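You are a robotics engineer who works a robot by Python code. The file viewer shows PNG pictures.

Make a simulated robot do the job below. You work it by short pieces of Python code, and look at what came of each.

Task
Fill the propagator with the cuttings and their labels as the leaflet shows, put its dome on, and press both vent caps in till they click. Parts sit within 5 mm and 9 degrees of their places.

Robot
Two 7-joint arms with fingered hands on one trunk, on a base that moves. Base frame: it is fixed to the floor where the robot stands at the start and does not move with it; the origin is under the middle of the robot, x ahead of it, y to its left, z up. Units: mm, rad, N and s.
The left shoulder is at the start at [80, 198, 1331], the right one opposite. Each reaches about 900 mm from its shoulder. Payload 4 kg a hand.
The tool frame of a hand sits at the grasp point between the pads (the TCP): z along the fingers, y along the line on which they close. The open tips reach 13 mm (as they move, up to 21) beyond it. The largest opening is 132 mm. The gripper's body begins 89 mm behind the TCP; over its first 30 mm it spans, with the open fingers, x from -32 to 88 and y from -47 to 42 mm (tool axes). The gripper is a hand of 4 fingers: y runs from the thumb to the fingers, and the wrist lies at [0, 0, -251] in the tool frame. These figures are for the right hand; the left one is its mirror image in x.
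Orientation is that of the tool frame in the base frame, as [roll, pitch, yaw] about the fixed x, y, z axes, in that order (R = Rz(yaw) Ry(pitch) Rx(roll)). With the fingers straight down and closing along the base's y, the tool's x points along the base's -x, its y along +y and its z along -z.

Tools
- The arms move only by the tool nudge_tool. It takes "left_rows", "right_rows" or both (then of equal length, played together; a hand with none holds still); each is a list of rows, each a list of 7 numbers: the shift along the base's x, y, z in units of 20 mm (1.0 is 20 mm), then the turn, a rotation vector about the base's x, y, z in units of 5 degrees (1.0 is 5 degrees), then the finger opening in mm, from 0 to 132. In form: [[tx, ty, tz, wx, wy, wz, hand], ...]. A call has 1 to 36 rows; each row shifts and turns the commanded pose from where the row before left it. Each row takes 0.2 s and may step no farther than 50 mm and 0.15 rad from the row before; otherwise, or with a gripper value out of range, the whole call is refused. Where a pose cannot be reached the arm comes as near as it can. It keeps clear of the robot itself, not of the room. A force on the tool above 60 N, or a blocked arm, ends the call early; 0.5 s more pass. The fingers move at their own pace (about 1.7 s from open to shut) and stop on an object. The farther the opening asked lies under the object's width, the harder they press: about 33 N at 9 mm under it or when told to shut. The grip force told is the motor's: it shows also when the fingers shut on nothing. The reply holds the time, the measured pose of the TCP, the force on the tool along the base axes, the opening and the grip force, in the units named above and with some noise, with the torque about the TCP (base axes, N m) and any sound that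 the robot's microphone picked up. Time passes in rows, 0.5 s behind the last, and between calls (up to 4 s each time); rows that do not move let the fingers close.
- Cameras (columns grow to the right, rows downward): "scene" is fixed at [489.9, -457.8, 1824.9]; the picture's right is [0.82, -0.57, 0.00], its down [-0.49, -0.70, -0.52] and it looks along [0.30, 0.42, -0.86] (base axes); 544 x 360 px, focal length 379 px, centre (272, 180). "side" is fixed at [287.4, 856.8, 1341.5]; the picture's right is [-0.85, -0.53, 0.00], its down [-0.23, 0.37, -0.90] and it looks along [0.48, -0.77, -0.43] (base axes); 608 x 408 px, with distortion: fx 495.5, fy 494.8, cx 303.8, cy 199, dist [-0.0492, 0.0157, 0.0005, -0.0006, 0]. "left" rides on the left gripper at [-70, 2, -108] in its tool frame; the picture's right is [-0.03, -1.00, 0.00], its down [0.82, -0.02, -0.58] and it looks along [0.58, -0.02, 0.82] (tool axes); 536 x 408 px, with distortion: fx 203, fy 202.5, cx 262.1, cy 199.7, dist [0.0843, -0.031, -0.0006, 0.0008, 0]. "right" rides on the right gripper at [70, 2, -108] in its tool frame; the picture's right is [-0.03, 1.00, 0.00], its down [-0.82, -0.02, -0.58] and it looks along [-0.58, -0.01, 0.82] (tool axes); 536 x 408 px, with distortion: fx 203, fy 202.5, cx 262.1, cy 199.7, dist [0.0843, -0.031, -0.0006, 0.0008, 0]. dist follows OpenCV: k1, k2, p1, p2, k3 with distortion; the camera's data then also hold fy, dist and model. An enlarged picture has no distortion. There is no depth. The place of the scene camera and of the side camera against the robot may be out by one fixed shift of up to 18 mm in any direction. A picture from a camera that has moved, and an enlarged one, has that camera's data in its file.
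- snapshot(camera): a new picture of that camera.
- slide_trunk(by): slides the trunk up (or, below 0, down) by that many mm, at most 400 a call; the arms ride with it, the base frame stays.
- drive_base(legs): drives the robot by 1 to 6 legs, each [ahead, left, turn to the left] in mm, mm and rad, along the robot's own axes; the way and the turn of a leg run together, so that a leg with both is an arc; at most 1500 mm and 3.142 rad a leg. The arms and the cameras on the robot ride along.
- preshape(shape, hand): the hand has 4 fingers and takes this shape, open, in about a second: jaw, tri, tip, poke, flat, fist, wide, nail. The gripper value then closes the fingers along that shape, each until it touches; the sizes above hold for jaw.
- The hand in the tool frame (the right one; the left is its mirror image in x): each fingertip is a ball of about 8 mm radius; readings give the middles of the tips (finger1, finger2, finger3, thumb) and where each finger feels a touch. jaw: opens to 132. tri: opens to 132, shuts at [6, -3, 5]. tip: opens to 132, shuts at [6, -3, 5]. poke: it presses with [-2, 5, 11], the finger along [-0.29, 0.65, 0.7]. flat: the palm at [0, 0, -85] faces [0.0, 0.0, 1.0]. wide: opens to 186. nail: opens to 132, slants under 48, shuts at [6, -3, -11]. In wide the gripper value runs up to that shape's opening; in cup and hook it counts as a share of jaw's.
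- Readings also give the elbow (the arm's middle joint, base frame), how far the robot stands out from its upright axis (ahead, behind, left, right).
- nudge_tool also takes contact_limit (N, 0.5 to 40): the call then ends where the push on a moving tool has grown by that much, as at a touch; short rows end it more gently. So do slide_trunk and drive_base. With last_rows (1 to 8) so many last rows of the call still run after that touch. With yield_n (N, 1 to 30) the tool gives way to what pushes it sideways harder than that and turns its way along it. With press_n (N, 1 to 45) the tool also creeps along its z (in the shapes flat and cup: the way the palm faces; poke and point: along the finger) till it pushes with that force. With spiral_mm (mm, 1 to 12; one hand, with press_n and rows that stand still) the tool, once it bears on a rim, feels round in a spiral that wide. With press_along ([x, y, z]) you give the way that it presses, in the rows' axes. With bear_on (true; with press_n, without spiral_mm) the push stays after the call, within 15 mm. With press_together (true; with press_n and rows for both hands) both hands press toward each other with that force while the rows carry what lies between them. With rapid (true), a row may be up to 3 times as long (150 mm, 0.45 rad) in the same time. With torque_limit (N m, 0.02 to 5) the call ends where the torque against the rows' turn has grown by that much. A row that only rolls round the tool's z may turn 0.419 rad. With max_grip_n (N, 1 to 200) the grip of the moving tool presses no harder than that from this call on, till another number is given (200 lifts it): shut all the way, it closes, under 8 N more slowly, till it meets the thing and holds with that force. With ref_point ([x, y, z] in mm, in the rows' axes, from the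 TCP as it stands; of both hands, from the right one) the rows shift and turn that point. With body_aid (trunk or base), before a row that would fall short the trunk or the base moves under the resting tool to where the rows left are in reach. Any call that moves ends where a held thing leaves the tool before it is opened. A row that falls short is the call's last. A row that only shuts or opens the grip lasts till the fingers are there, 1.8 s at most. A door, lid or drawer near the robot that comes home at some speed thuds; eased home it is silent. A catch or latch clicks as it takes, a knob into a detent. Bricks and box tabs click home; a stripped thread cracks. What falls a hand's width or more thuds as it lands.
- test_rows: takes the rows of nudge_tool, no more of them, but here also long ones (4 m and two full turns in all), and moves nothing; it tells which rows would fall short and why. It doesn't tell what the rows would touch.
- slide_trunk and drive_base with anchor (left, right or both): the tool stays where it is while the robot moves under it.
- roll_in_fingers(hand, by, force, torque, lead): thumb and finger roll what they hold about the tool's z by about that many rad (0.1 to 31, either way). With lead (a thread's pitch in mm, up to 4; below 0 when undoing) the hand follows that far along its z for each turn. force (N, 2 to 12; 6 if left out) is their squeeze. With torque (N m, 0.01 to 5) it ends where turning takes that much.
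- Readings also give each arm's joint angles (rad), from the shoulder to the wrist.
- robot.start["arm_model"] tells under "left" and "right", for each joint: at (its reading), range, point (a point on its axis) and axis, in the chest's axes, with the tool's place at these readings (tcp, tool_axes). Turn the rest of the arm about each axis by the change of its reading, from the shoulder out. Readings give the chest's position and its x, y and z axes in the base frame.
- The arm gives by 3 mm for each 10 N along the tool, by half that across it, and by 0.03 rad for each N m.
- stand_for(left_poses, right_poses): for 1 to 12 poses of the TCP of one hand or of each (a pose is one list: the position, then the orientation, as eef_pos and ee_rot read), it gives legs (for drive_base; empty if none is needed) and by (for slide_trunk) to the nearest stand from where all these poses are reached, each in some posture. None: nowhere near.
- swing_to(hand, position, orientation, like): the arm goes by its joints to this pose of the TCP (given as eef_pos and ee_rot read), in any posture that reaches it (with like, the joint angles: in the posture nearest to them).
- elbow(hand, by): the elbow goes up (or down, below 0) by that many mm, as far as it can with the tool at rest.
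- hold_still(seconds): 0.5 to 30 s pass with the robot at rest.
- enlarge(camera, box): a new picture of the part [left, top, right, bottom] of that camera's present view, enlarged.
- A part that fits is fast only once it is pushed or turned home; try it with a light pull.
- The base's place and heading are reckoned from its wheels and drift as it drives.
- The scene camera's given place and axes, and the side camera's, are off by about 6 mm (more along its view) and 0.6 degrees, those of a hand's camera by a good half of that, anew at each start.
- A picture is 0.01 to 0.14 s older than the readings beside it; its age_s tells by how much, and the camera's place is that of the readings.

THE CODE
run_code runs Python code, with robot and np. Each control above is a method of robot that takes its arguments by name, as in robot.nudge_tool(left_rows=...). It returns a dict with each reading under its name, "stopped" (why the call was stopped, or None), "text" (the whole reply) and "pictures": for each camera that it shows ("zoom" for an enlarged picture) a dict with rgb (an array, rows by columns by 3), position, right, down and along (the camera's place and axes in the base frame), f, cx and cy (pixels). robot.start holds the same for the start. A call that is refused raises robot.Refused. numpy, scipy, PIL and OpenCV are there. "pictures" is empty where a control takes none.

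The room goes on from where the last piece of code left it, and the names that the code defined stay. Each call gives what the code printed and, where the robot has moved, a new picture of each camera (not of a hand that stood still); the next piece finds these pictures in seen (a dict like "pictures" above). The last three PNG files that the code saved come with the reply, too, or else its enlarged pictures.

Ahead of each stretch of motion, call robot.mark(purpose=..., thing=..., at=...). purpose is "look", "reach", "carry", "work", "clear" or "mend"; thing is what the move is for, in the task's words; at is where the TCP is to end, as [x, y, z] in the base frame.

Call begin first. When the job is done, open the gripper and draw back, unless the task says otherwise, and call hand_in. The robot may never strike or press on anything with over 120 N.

Request:
begin()

```text
The code runs in /workdir/runs/start0.
time_s: 0.0
left_eef_pos: [371.2, 114.5, 986.7]
left_ee_rot: [-3.141, 0.001, 3.142]
left_contact_force: [-0.1, -0.8, -0.4]
left_ft_torque: [0.0, 0.0, 0.0]
left_finger_gap: 132.1
left_grip_force: 0.1
left_shape: jaw
left_fingertips: [[-18.1, 74.6, 5.1], [18.4, 74.2, 4.5], [18.5, -73.9, 5.1], [-18.1, -73.7, 4.7]]
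left_joint angles: [-0.276, -0.887, 1.66, 1.274, 1.892, 2.812, -2.545]
left_elbow: [94.2, 195.4, 1130.8]
right_eef_pos: [480.4, -184.0, 986.3]
right_ee_rot: [3.141, 0.0, -3.141]
right_contact_force: [0.0, -0.5, -0.3]
right_ft_torque: [0.02, -0.01, 0.01]
right_finger_gap: 131.8
right_grip_force: 0.2
right_shape: jaw
right_fingertips: [[18.1, 73.2, 5.3], [-18.7, 73.8, 4.6], [-18.1, -74.3, 5.0], [17.6, -74.3, 4.6]]
right_joint angles: [-0.035, -0.318, 1.412, 0.967, 1.847, 2.861, 0.311]
right_elbow: [194.2, -190.6, 1123.9]
trunk travel left (down, up): [-741.0, 99.0]
robot x, y, heading: [-1.0, 2.2, 0.005]
stands out: [537.0, 275.0, 300.0, 275.0]
chest position: [2.1, -0.2, 1331.3]
chest axes: [[1.0, 0.0, -0.0015], [0.0, 1.0, 0.0001], [0.0015, -0.0001, 1.0]]
at 0 s; pictures: scene, right, left, side
```

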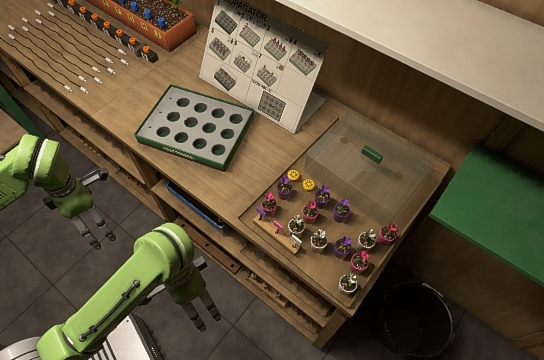

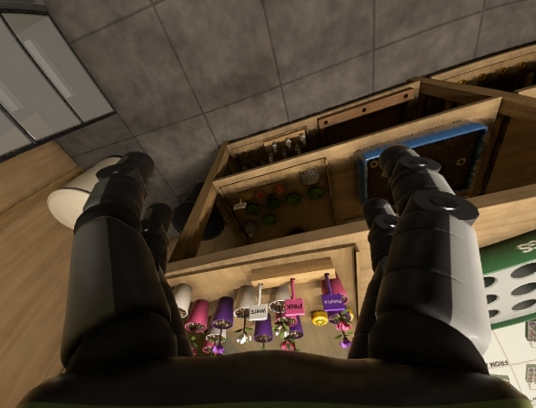

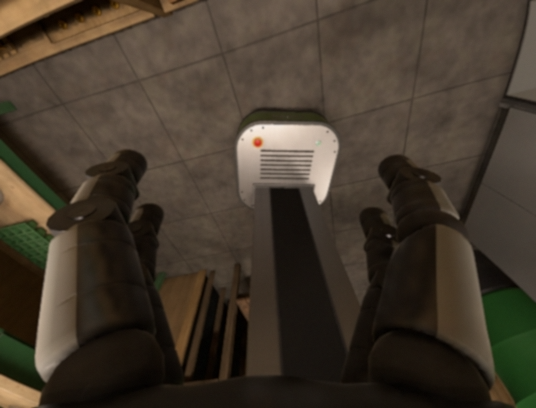

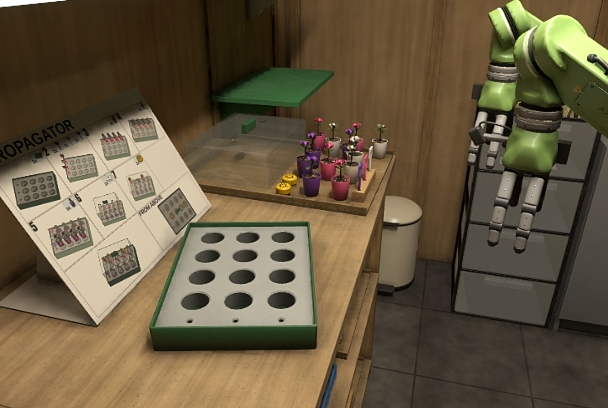

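```python
from PIL import Image
import cv2
def sv(p,name,scale=1):
    im=Image.fromarray(p['rgb'] if isinstance(p,dict) else p)
    if scale!=1: im=im.resize((int(im.width*scale),int(im.height*scale)),Image.LANCZOS)
    im.save(name)
r=robot.enlarge(camera='scene',box=[195,0,335,135]); sv(r['pictures']['zoom'],'a.png'); print(r['text'])
print({k:v for k,v in r['pictures']['zoom'].items() if k!='rgb'}, r['pictures']['zoom']['rgb'].shape)
r=robot.enlarge(camera='side',box=[0,80,220,330]); sv(r['pictures']['zoom'],'b.png')
r=robot.enlarge(camera='scene',box=[235,105,455,320]); sv(r['pictures']['zoom'],'c.png')
print(robot.start.keys())
print(robot.start['arm_model'])
```

```text
2.67 times; it has an f, cx and cy of its own
{'position': array([ 489.9, -457.8, 1824.9]), 'right': array([ 0.8195, -0.5731,  0.    ]), 'down': array([-0.4912, -0.7025, -0.515 ]), 'along': array([ 0.2951,  0.422 , -0.8572]), 'f': 1010.3, 'cx': 290.7, 'cy': 480.0, 'age_s': 0.121} (360, 544, 3)
dict_keys(['stopped', 'text', 'time_s', 'left_eef_pos', 'left_ee_rot', 'left_contact_force', 'left_ft_torque', 'left_finger_gap', 'left_grip_force', 'left_shape', 'left_fingertips', 'left_joint angles', 'left_elbow', 'right_eef_pos', 'right_ee_rot', 'right_contact_force', 'right_ft_torque', 'right_finger_gap', 'right_grip_force', 'right_shape', 'right_fingertips', 'right_joint angles', 'right_elbow', 'trunk travel left (down, up)', 'robot x, y, heading', 'stands out', 'chest position', 'chest axes', 'pictures', 'arm_model'])
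{'left': {'at': [-0.27506, -0.88593, 1.66051, 1.27479, 1.89246, 2.8119, -2.54469], 'range': [[-1.8675, 1.8675], [-1.15192, 2.16421], [-0.45379, 1.65806], [0.03491, 2.56563], [-2.86234, 2.86234], [-2.86234, 2.86234], [-3.00197, 3.00197]], 'point': [[77.9, 197.6, 100.3], [78.0, 197.6, 0.2], [-47.0, 233.0, -106.2], [91.0, 194.1, -200.8], [190.3, 166.0, -187.7], [367.5, 116.0, -91.9], [367.6, 115.9, -161.9]], 'axis': [[-0.0015, 0.0001, 1.0], [-0.2716, -0.9624, -0.0003], [-0.2716, -0.9624, -0.0003], [-0.2716, -0.9624, -0.0003], [-0.8537, 0.241, -0.4617], [-0.7177, 0.4868, 0.4979], [-0.0026, 0.0009, 1.0]], 'slides': [False, False, False, False, False, False, False], 'tcp': [368.1, 115.8, -343.3], 'tool_axes': [[-1.0, -0.0005, -0.0025], [-0.0005, 1.0, -0.0009], [0.0026, -0.0009, -1.0]]}, 'right': {'at': [-0.03456, -0.3173, 1.41197, 0.96674, 1.84673, 2.86042, 0.31049], 'range': [[-1.8675, 1.8675], [-1.15192, 2.16421], [-0.45379, 1.65806], [0.03491, 2.56563], [-2.86234, 2.86234], [-2.86234, 2.86234], [-3.00197, 3.00197]], 'point': [[77.9, -197.4, 100.3], [78.0, -197.4, 0.3], [25.9, -199.2, -159.4], [191.6, -193.5, -204.1], [294.7, -189.9, -189.7], [477.4, -183.6, -91.7], [477.6, -183.6, -161.7]], 'axis': [[0.0015, -0.0001, -1.0], [0.0346, -0.9994, 0.0001], [0.0346, -0.9994, 0.0001], [0.0346, -0.9994, 0.0001], [0.8808, 0.0306, 0.4725], [0.8258, 0.2646, -0.498], [0.0026, 0.0001, -1.0]], 'slides': [False, False, False, False, False, False, False], 'tcp': [478.0, -183.6, -343.0], 'tool_axes': [[-1.0, 0.0001, -0.0026], [0.0002, 1.0, 0.0001], [0.0026, 0.0001, -1.0]]}}
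at 0 s; pictures: a.png, b.png, c.png
```

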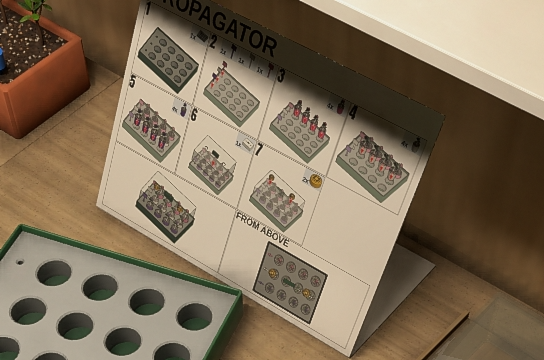

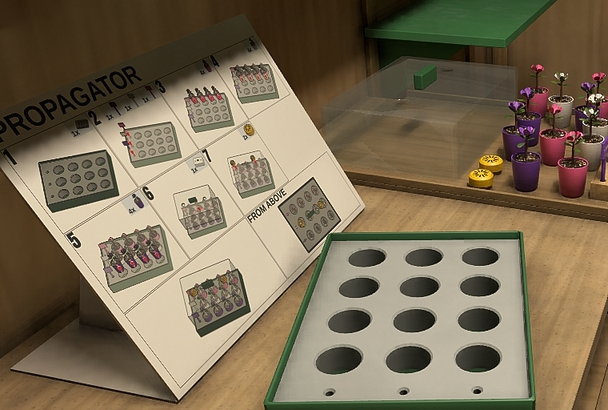

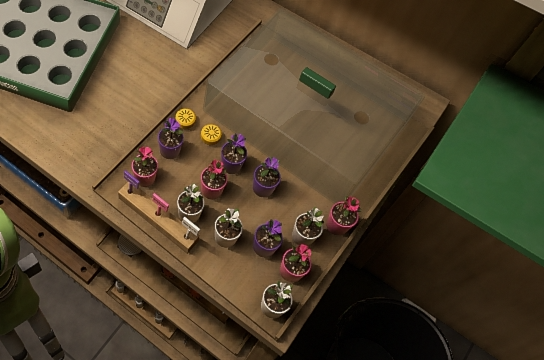

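```python
def zoom(cam,box,name=None,scale=1):
    r=robot.enlarge(camera=cam,box=box); p=r['pictures']['zoom']
    if name: sv(p,name,scale)
    return p
zoom('scene',[205,5,285,58],'a.png',2)
zoom('scene',[255,20,325,75],'b.png',2)
zoom('scene',[200,55,300,125],'c.png',2)
```

```text
at 0 s; pictures: a.png, b.png, c.png
```

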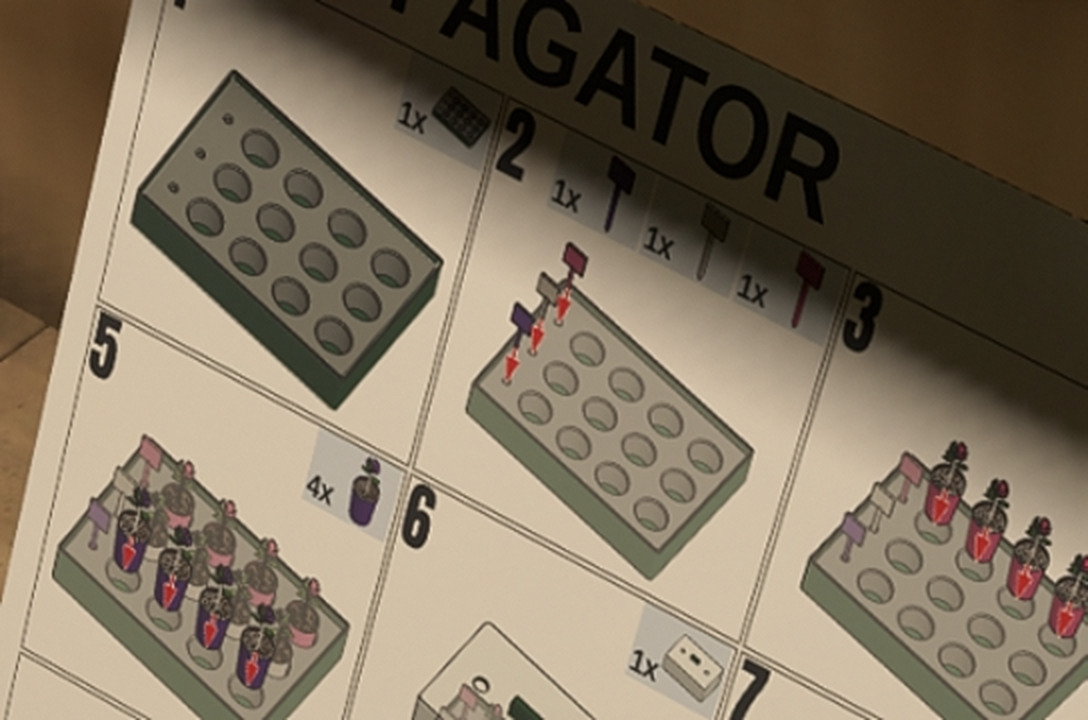

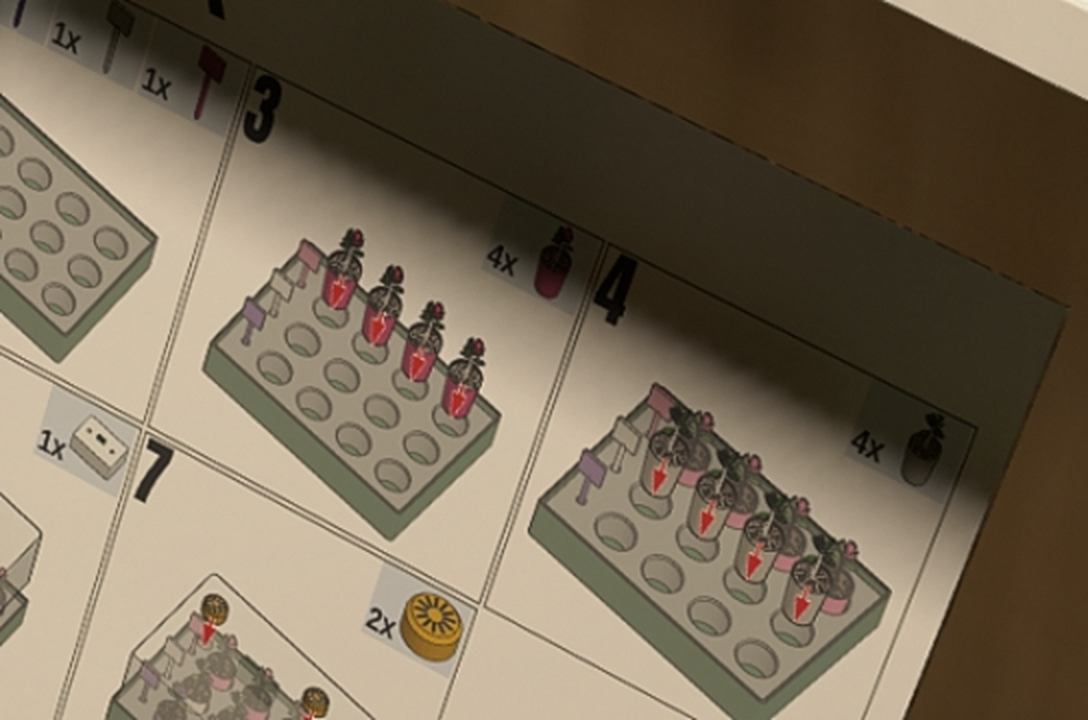

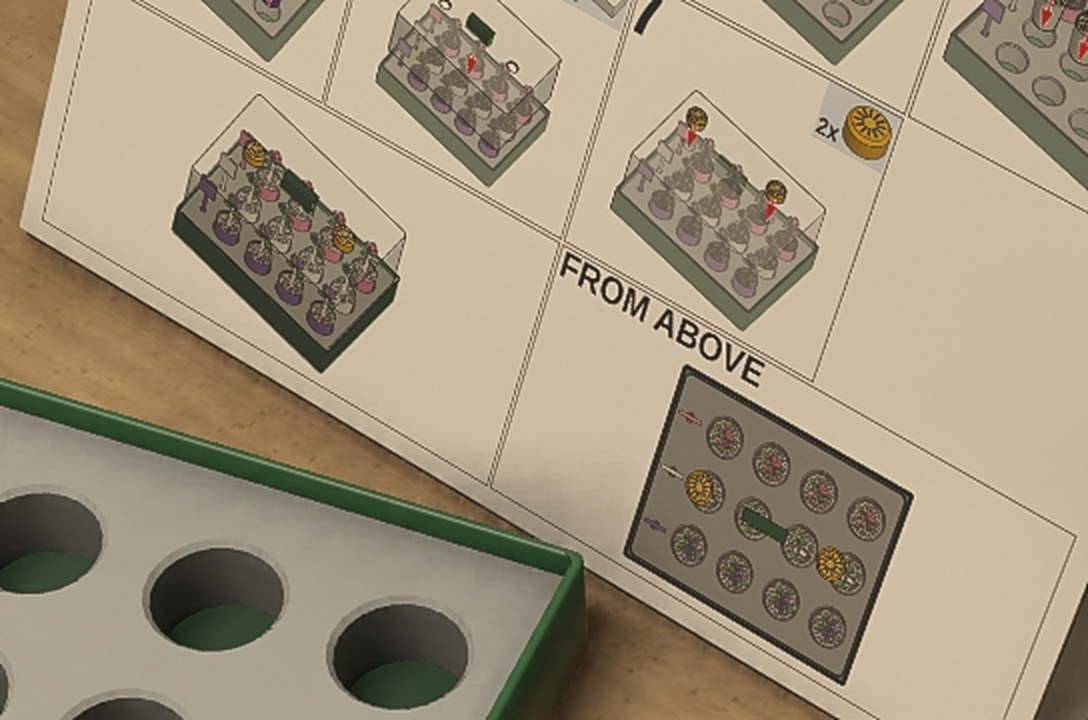

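```python
zoom('scene',[250,85,295,122],'a.png',2)
zoom('scene',[245,190,325,260],'b.png',2)
zoom('right',[230,260,360,350],'c.png',2)
```

```text
at 0 s; pictures: a.png, b.png, c.png
```

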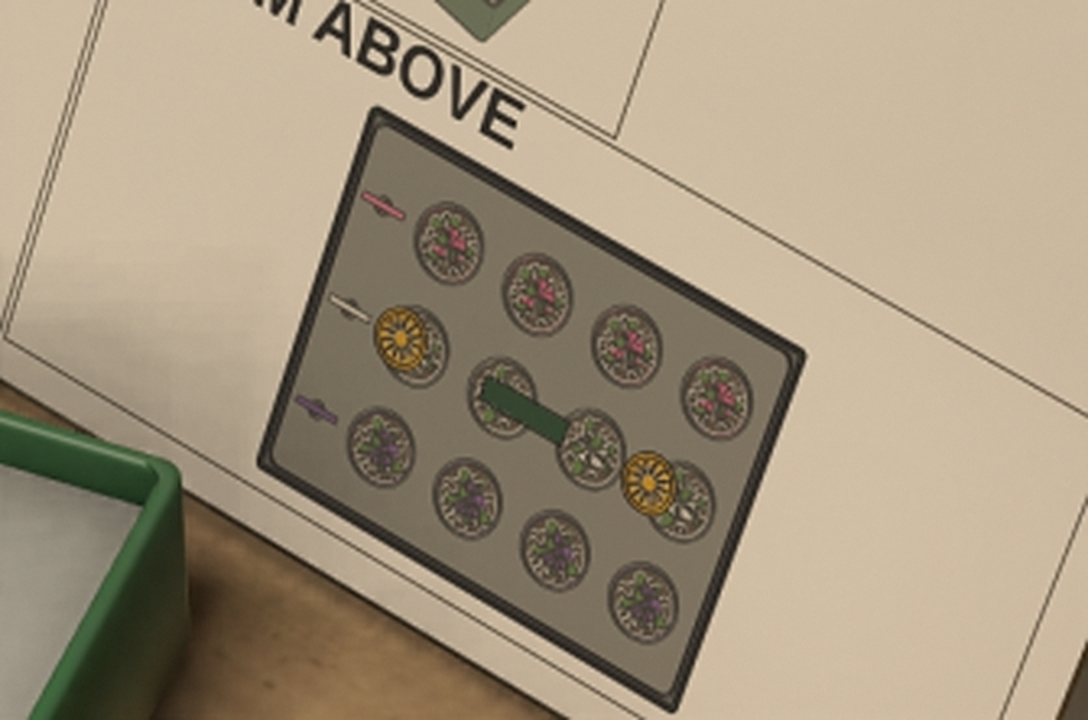

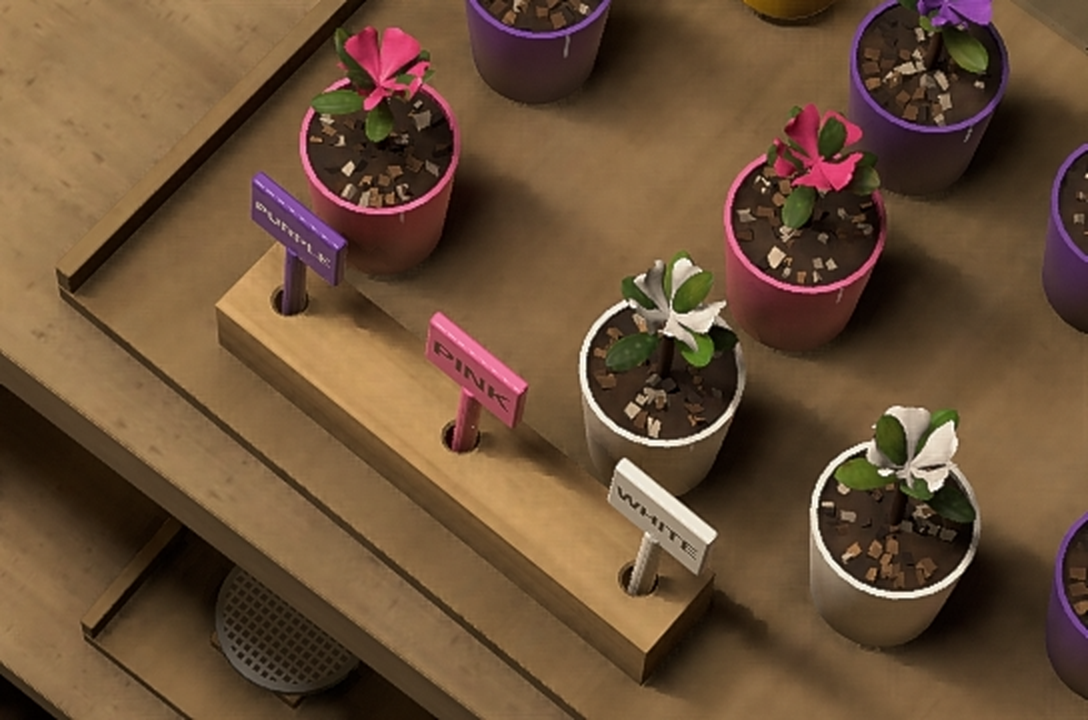

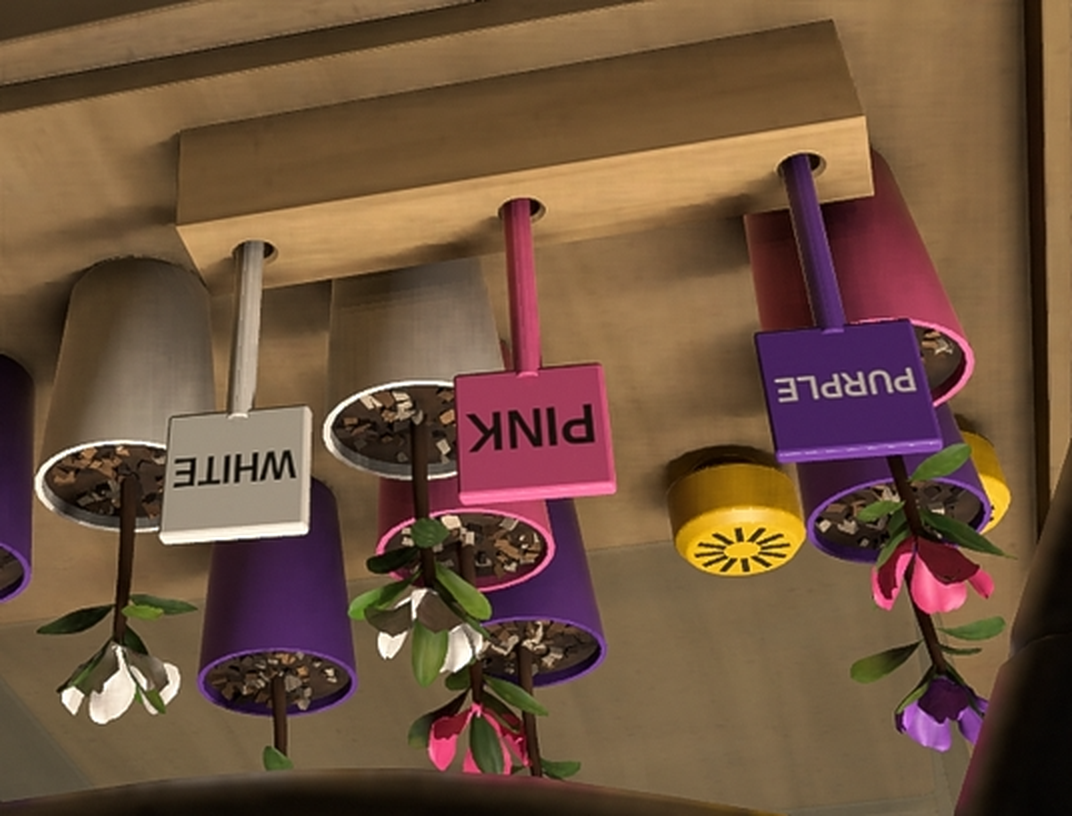

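```python
Zs_tray=zoom('scene',[128,80,263,175],'a.png',2)
Zd_tray=zoom('side',[135,215,335,355],'b.png',2)
Zd_pots=zoom('side',[265,110,400,215],'c.png',2)
```

```text
at 0 s; pictures: a.png, b.png, c.png
```

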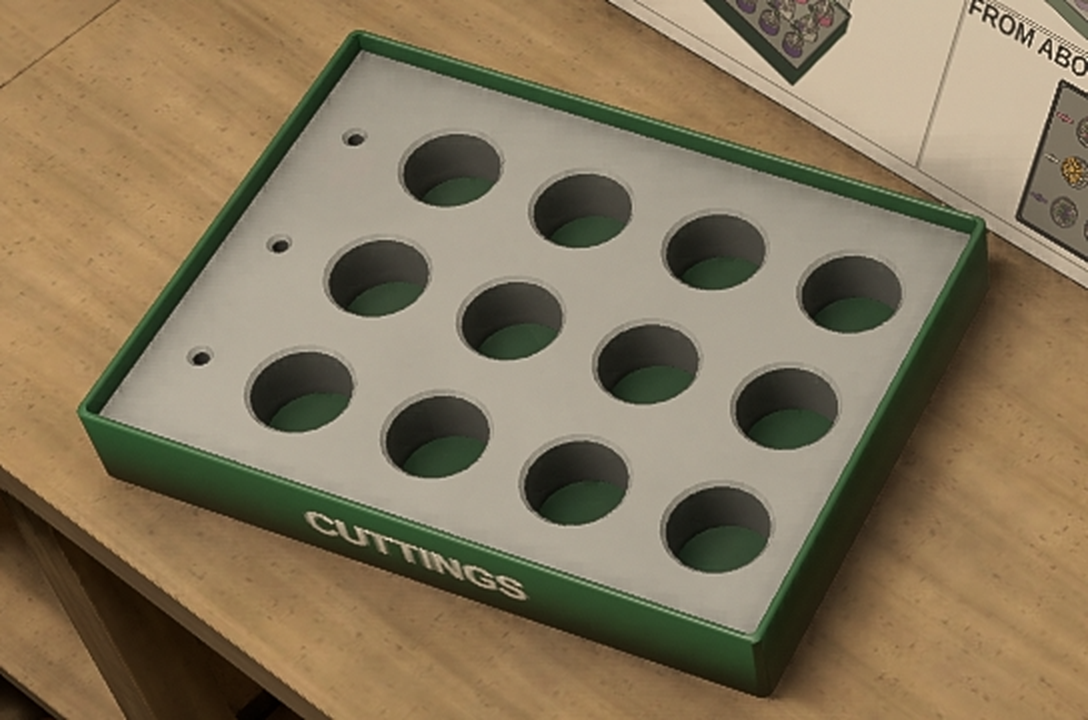

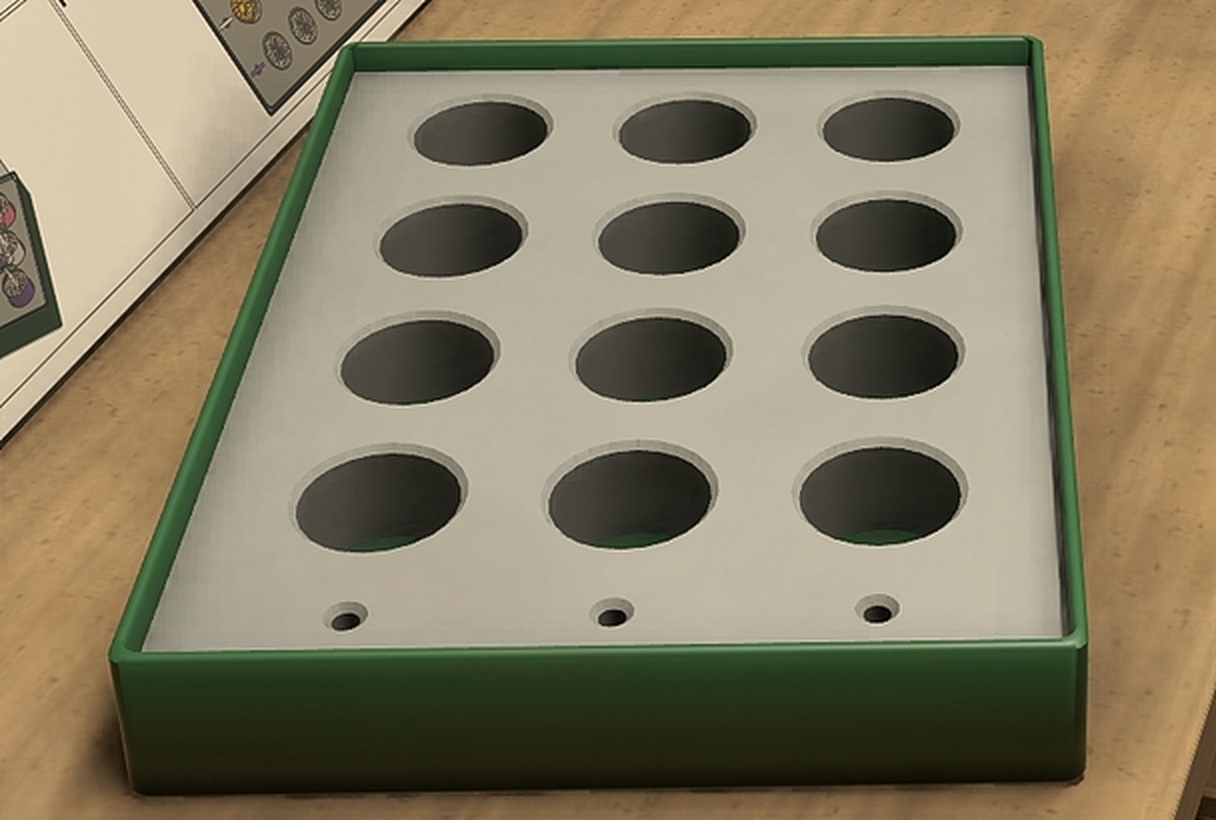

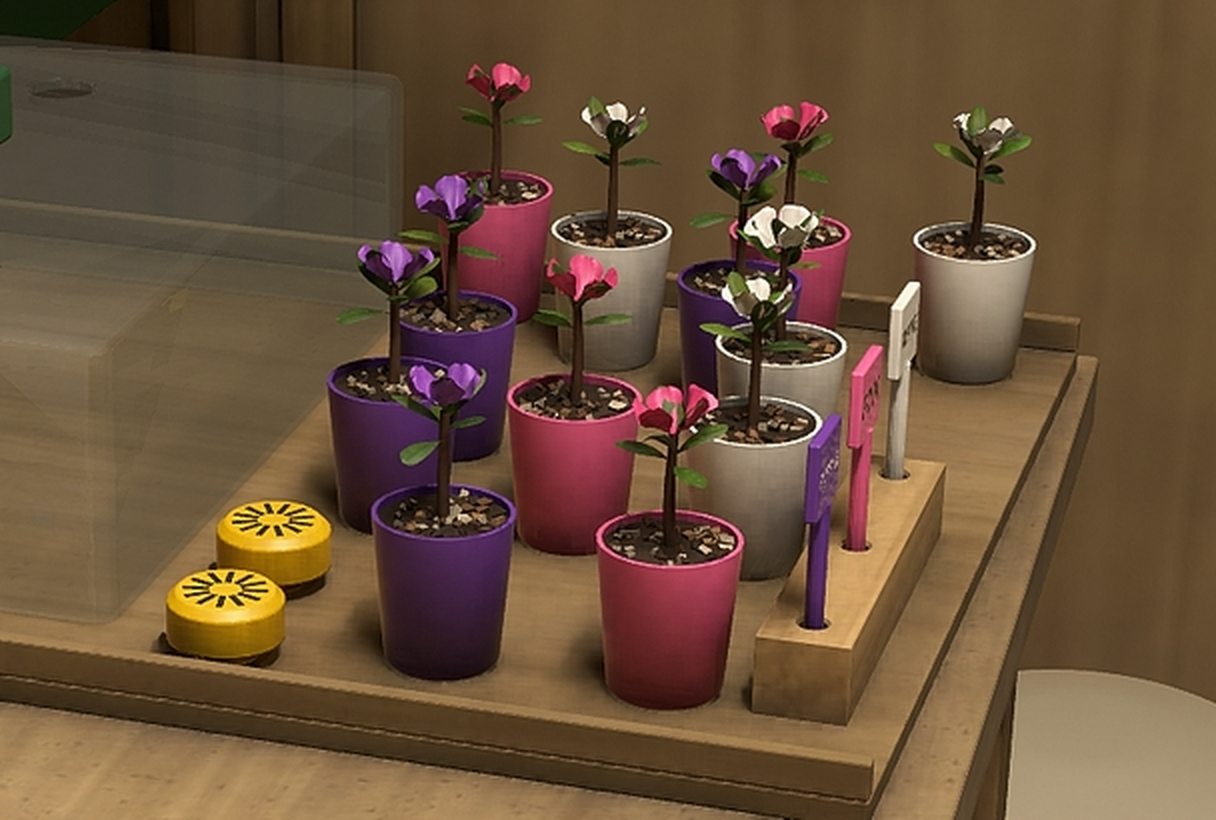

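```python
def ray(p,u,v,s=1):
    # u,v in picture scaled by s (edge-based coordinates)
    u=u/s; v=v/s
    if 'dist' in p and p['dist'] is not None and np.any(np.array(p['dist'])!=0):
        K=np.array([[p['f'],0,p['cx']],[0,p.get('fy',p['f']),p['cy']],[0,0,1.]])
        x,y=cv2.undistortPointsIter(np.array([[[u,v]]],float),K,np.array(p['dist'],float),None,None,(3,50,1e-9))[0,0]
    else:
        x=(u-p['cx'])/p['f']; y=(v-p['cy'])/p.get('fy',p['f'])
    d=np.array(p['along'])+x*np.array(p['right'])+y*np.array(p['down'])
    return np.array(p['position'],float),d/np.linalg.norm(d)
def tri(rays):
    A=np.zeros((3,3));b=np.zeros(3)
    for o,d in rays:
        M=np.eye(3)-np.outer(d,d);A+=M;b+=M@o
    X=np.linalg.solve(A,b)
    return X,[float(np.round(np.linalg.norm(np.cross(X-o,d)),1)) for o,d in rays]
def onz(p,u,v,z,s=1):
    o,d=ray(p,u,v,s); return o+d*(z-o[2])/d[2]
def proj(p,X,s=1):
    X=np.atleast_2d(np.array(X,float))-np.array(p['position'])
    z=X@np.array(p['along']); x=X@np.array(p['right'])/z; y=X@np.array(p['down'])/z
    if 'dist' in p and p['dist'] is not None:
        k1,k2,p1,p2,k3=p['dist']; r2=x*x+y*y; q=1+k1*r2+k2*r2*r2+k3*r2**3
        x,y=x*q+2*p1*x*y+p2*(r2+2*x*x), y*q+p1*(r2+2*y*y)+2*p2*x*y
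    return np.c_[x*p['f']+p['cx'],y*p.get('fy',p['f'])+p['cy']]*s
np.set_printoptions(precision=1,suppress=True,linewidth=160)
S_h={'b':[(452,168),(581,209),(714,250),(850,292)],'m':[(377,276),(511,318),(647,362),(785,407)],'f':[(301,389),(436,434),(575,480),(717,527)]}
D_h={'b':[(379,497),(417,358),(451,237),(480,130)],'m':[(630,494),(651,355),(669,234),(685,128)],'f':[(880,491),(884,352),(886,231),(888,126)]}
for k in 'bmf':
    for a,b in zip(S_h[k],D_h[k]):
        print(k,*tri([ray(Zs_tray,*a,2),ray(Zd_tray,*b,2)]))
for a,b in zip([(354,138),(279,244),(200,356)],[(345,615),(611,612),(877,608)]):
    print('lab',*tri([ray(Zs_tray,*a,2),ray(Zd_tray,*b,2)]))
for a,b in zip([(357,33),(984,220),(760,641),(82,411)],[(113,655),(347,45),(1038,39),(1085,640)]):
    print('corner',*tri([ray(Zs_tray,*a,2),ray(Zd_tray,*b,2)]))
print('bottom',*tri([ray(Zs_tray,112,478,2),ray(Zd_tray,1083,779,2)]))
Zs_pots=zoom('scene',[250,160,405,300],'a.png',2)
Zs_dome=zoom('scene',[295,110,450,235],'b.png',2)
Zd_dome=zoom('side',[170,100,320,205],'c.png',2)
for k,p in robot.start['pictures'].items(): print(k,{a:b for a,b in p.items() if a!='rgb'})
```

```text
b [748.  424.9 878.7] [1.0, 1.0]
b [782.9 371.9 878.6] [1.2, 1.2]
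b [818.1 318.6 878.6] [0.9, 0.9]
b [853.6 265.1 878.8] [0.9, 0.9]
m [692.9 389.1 878.4] [1.3, 1.3]
m [728.4 335.7 878.3] [0.9, 0.9]
m [763.8 282.1 878.2] [0.9, 0.9]
m [798.8 228.6 878.3] [1.0, 1.0]
f [638.6 352.7 877.8] [1.1, 1.1]
f [673.5 299.4 878. ] [1.0, 1.0]
f [709.  245.9 878. ] [1.0, 1.0]
f [744.4 192.4 877.9] [0.9, 0.9]
lab [721.2 465.1 879.3] [1.4, 1.4]
lab [666.7 429.1 878.7] [1.4, 1.4]
lab [612.1 392.7 878.2] [1.4, 1.4]
corner [749.1 512.5 888.3] [1.5, 1.5]
corner [917.5 258.  888.8] [0.3, 0.3]
corner [726.9 129.3 886.4] [0.0, 0.0]
corner [557.7 385.3 887.4] [0.5, 0.5]
bottom [557.1 384.7 843.7] [1.4, 1.4]
scene {'position': array([ 489.9, -457.8, 1824.9]), 'right': array([ 0.8, -0.6,  0. ]), 'down': array([-0.5, -0.7, -0.5]), 'along': array([ 0.3,  0.4, -0.9]), 'f': 378.9, 'cx': 272.0, 'cy': 180.0, 'age_s': 0.121}
right {'position': array([ 411.6, -181.8, 1093.9]), 'right': array([0., 1., 0.]), 'down': array([ 0.8, -0. ,  0.6]), 'along': array([ 0.6, -0. , -0.8]), 'f': 203.0, 'cx': 262.1, 'cy': 199.7, 'fy': 202.5, 'dist': array([ 0.1, -0. , -0. ,  0. ,  0. ]), 'model': 'radial', 'age_s': 0.032}
left {'position': array([ 440.6,  117.3, 1094.9]), 'right': array([ 0., -1., -0.]), 'down': array([-0.8, -0. ,  0.6]), 'along': array([-0.6, -0. , -0.8]), 'f': 203.0, 'cx': 262.1, 'cy': 199.7, 'fy': 202.5, 'dist': array([ 0.1, -0. , -0. ,  0. ,  0. ]), 'model': 'radial', 'age_s': 0.052}
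side {'position': array([ 287.4,  856.8, 1341.5]), 'right': array([-0.9, -0.5,  0. ]), 'down': array([-0.2,  0.4, -0.9]), 'along': array([ 0.5, -0.8, -0.4]), 'f': 495.5, 'cx': 303.8, 'cy': 199.0, 'fy': 494.8, 'dist': array([-0.,  0.,  0., -0.,  0.]), 'model': 'radial', 'age_s': 0.11}
at 0 s; pictures: a.png, b.png, c.png
```

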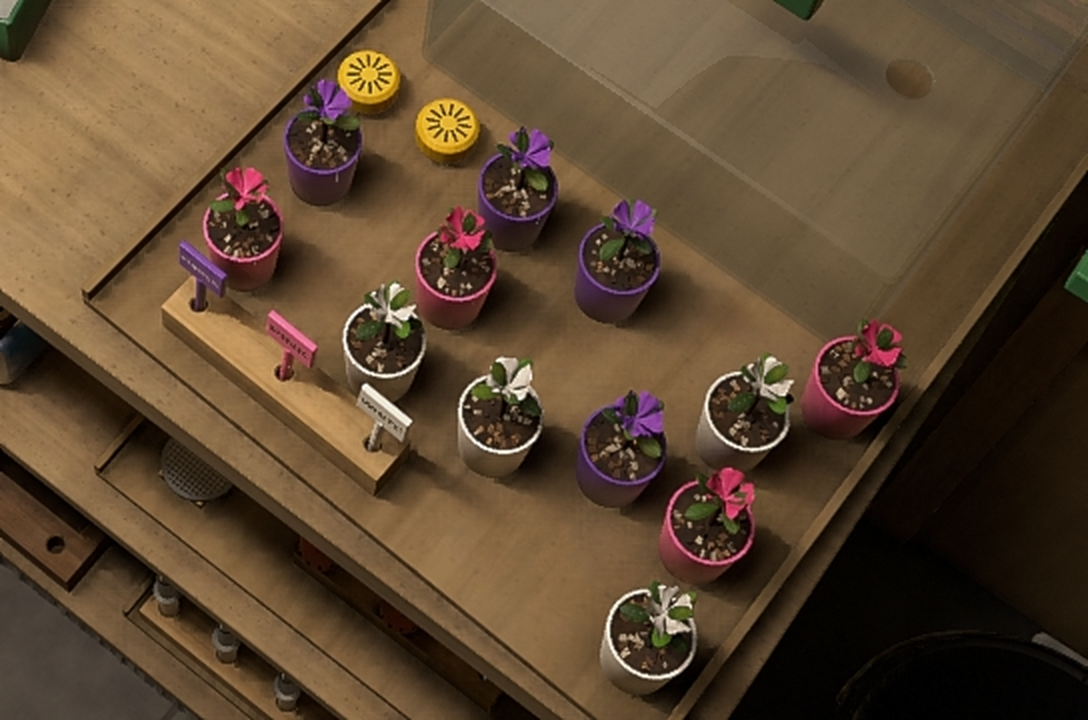

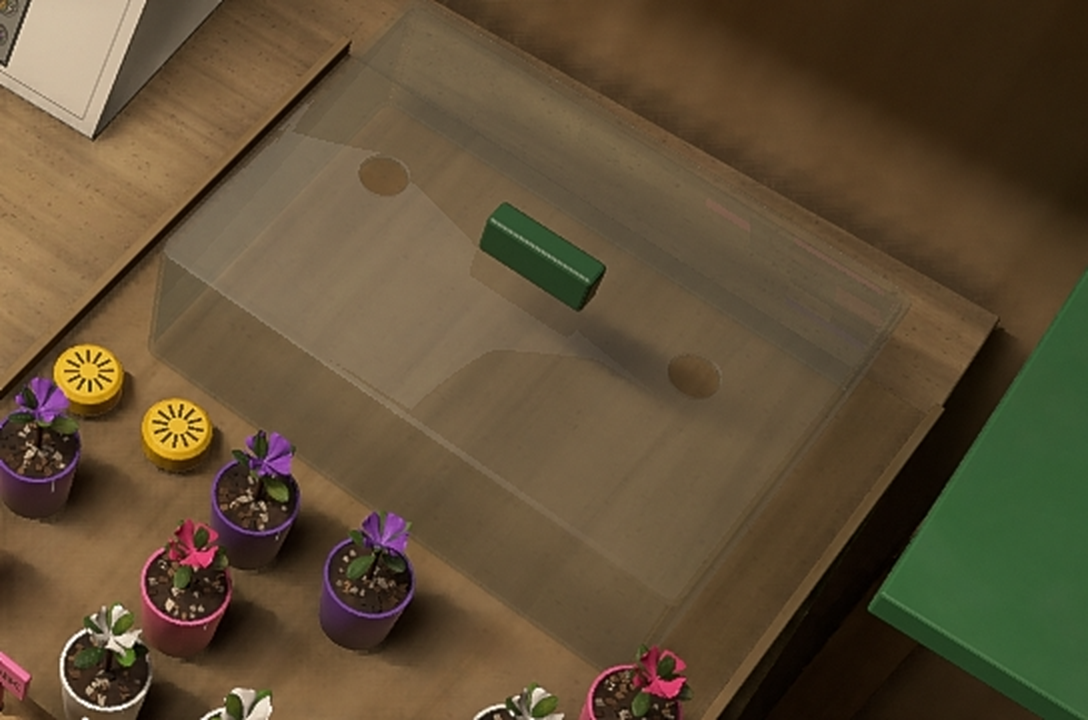

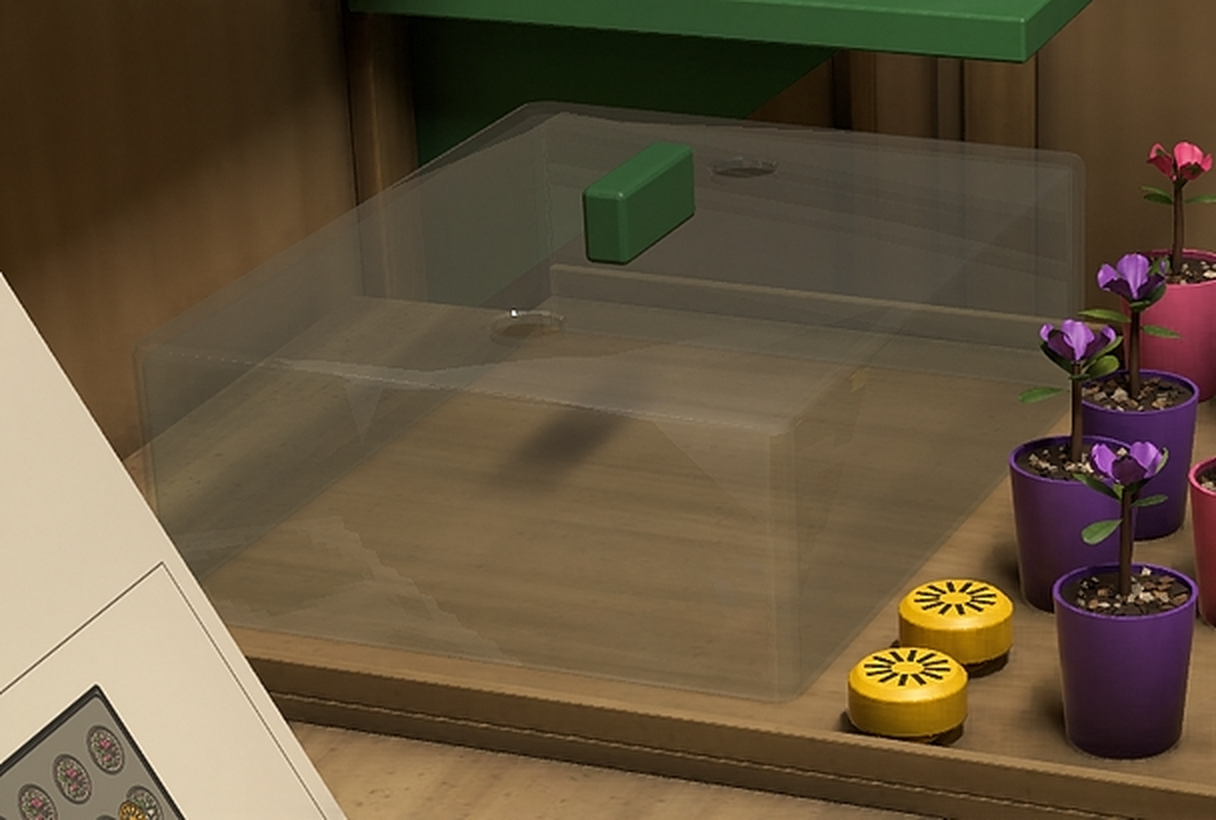

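```python
Zs_lab=zoom('scene',[245,190,325,260]); Zr_lab=zoom('right',[230,260,360,350])
potS={'P1':(243.5,226),'V1':(324,141),'V2':(518,185),'V3':(619,258),'P2':(456,263),'W1':(385,341),'W2':(500,412),'V4':(623,445),'W3':(745,412),'P3':(857,375),'P4':(708,521),'W4':(650,634)}
potD={'P1':(670,537),'V1':(444,511),'V2':(395,379),'V3':(453,311),'P2':(575,397),'W1':(755,421),'W2':(781,344),'V4':(739,279),'W3':(611,229),'P3':(496,189),'P4':(791,233),'W4':(975,243)}
pots0={}
for k in potS:
    X,e=tri([ray(Zs_pots,*potS[k],2),ray(Zd_pots,*potD[k],2)]); pots0[k]=X; print(k,X,e)
for a,b in zip([(369,74),(447,122)],[(225,590),(274,520)]):
    print('cap',*tri([ray(Zs_pots,*a,2),ray(Zd_pots,*b,2)]))
# label holes
for a,b,c in zip([(290,300),(461,436),(638,579)],[(815,624),(855,546),(895,475)],[(802,165),(522,210),(255,252)]):
    print('lh',*tri([ray(Zs_lab,*a,2),ray(Zd_pots,*b,2)]), *tri([ray(Zs_lab,*a,2),ray(Zd_pots,*b,2),ray(Zr_lab,*c,2)]))
# label top corners (y+ , y-)
for a,b,c in zip([(260,175),(343,242),(437,316),(524,386),(623,462),(713,531)],[(814,444),(834,415),(857,374),(876,347),(896,305),(914,283)],[(941,446),(779,459),(615,490),(461,501),(308,531),(161,540)]):
    print('lt',*tri([ray(Zs_lab,*a,2),ray(Zd_pots,*b,2)]), *tri([ray(Zs_lab,*a,2),ray(Zd_pots,*b,2),ray(Zr_lab,*c,2)]))
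for a,b in zip([(384,176),(694,376)],[(527,324),(744,167)]):
    print('vent',*tri([ray(Zs_dome,*a,2),ray(Zd_dome,*b,2)]))
for a,b in zip([(490,219),(505,203),(605,267),(590,284)],[(624,195),(586,191),(657,143),(692,146)]):
    print('handle',*tri([ray(Zs_dome,*a,2),ray(Zd_dome,*b,2)]))
for a,b in zip([(163,250),(415,5),(910,298),(680,603),(150,348)],[(790,432),(136,350),(530,101),(1084,155),(790,703)]):
    print('dome',*tri([ray(Zs_dome,*a,2),ray(Zd_dome,*b,2)]))
Zs_hr=zoom('scene',[165,260,245,340],'a.png',2)
Zs_hl=zoom('scene',[55,180,135,260],'b.png',2)
Zd_h=zoom('side',[440,110,580,260],'c.png',2)
```

```text
P1 [757.9 -60.9 900.9] [0.3, 0.3]
V1 [823.8 -43.1 900.8] [0.4, 0.4]
V2 [ 892.4 -126.   902. ] [0.2, 0.2]
V3 [ 908.9 -190.5  901.9] [0.2, 0.2]
P2 [ 836.3 -143.6  901.5] [0.2, 0.2]
W1 [ 779.4 -157.5  900.4] [0.0, 0.0]
W2 [ 803.  -222.3  901.1] [0.4, 0.4]
V4 [ 842.9 -271.2  901.4] [0.1, 0.1]
W3 [ 904.8 -293.1  902. ] [0.3, 0.3]
P3 [ 963.8 -311.3  902.3] [0.8, 0.8]
P4 [ 850.6 -325.3  901.4] [0.6, 0.6]
W4 [ 791.2 -351.1  900.8] [0.5, 0.5]
cap [880.3 -10.3 874.5] [0.2, 0.2]
cap [896.8 -61.7 875.2] [0.1, 0.1]
lh [717.7 -75.8 877.2] [0.2, 0.2] [718.8 -77.7 878.7] [1.8, 2.4, 3.4]
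lh [ 732.5 -133.9  877.2] [0.2, 0.2] [ 733.2 -135.   878.9] [1.1, 2.1, 2.7]
lh [ 746.6 -192.3  877.3] [0.4, 0.4] [ 747.  -192.6  879.1] [0.4, 2.0, 2.3]
lt [716.7 -66.5 936.9] [0.2, 0.2] [717.5 -68.4 937.9] [1.8, 1.7, 2.7]
lt [723.6 -93.6 935.3] [0.3, 0.3] [724.3 -95.6 936.4] [1.7, 1.9, 2.7]
lt [ 731.  -124.4  936.5] [0.3, 0.3] [ 731.4 -125.6  937.9] [0.9, 1.8, 2.2]
lt [ 737.9 -151.9  935.1] [0.5, 0.5] [ 738.2 -153.   936.4] [0.9, 1.8, 2.1]
lt [ 745.5 -182.8  937.6] [0.3, 0.3] [ 745.5 -182.8  938.5] [0.2, 1.0, 1.1]
lt [ 752.4 -209.5  935.8] [1.1, 1.1] [ 752.5 -210.1  936.7] [0.9, 1.7, 1.3]
vent [1040.9  -36.4  946. ] [0.3, 0.3]
vent [1083.5 -210.7  946.5] [0.1, 0.1]
handle [1049.1  -97.8  971.4] [0.5, 0.5]
handle [1061.9  -94.6  971.3] [0.1, 0.1]
handle [1074.9 -150.   971.8] [0.2, 0.2]
handle [1062.4 -153.   971.9] [0.2, 0.2]
dome [921.6  -8.6 943.3] [1.9, 1.9]
dome [1131.4   42.5  943.2] [1.7, 1.7]
dome [1202.1 -238.   946.1] [0.9, 0.9]
dome [ 993.2 -292.9  945. ] [1.1, 1.1]
dome [923.   -8.1 854.1] [0.4, 0.4]
at 0 s; pictures: a.png, b.png, c.png
```

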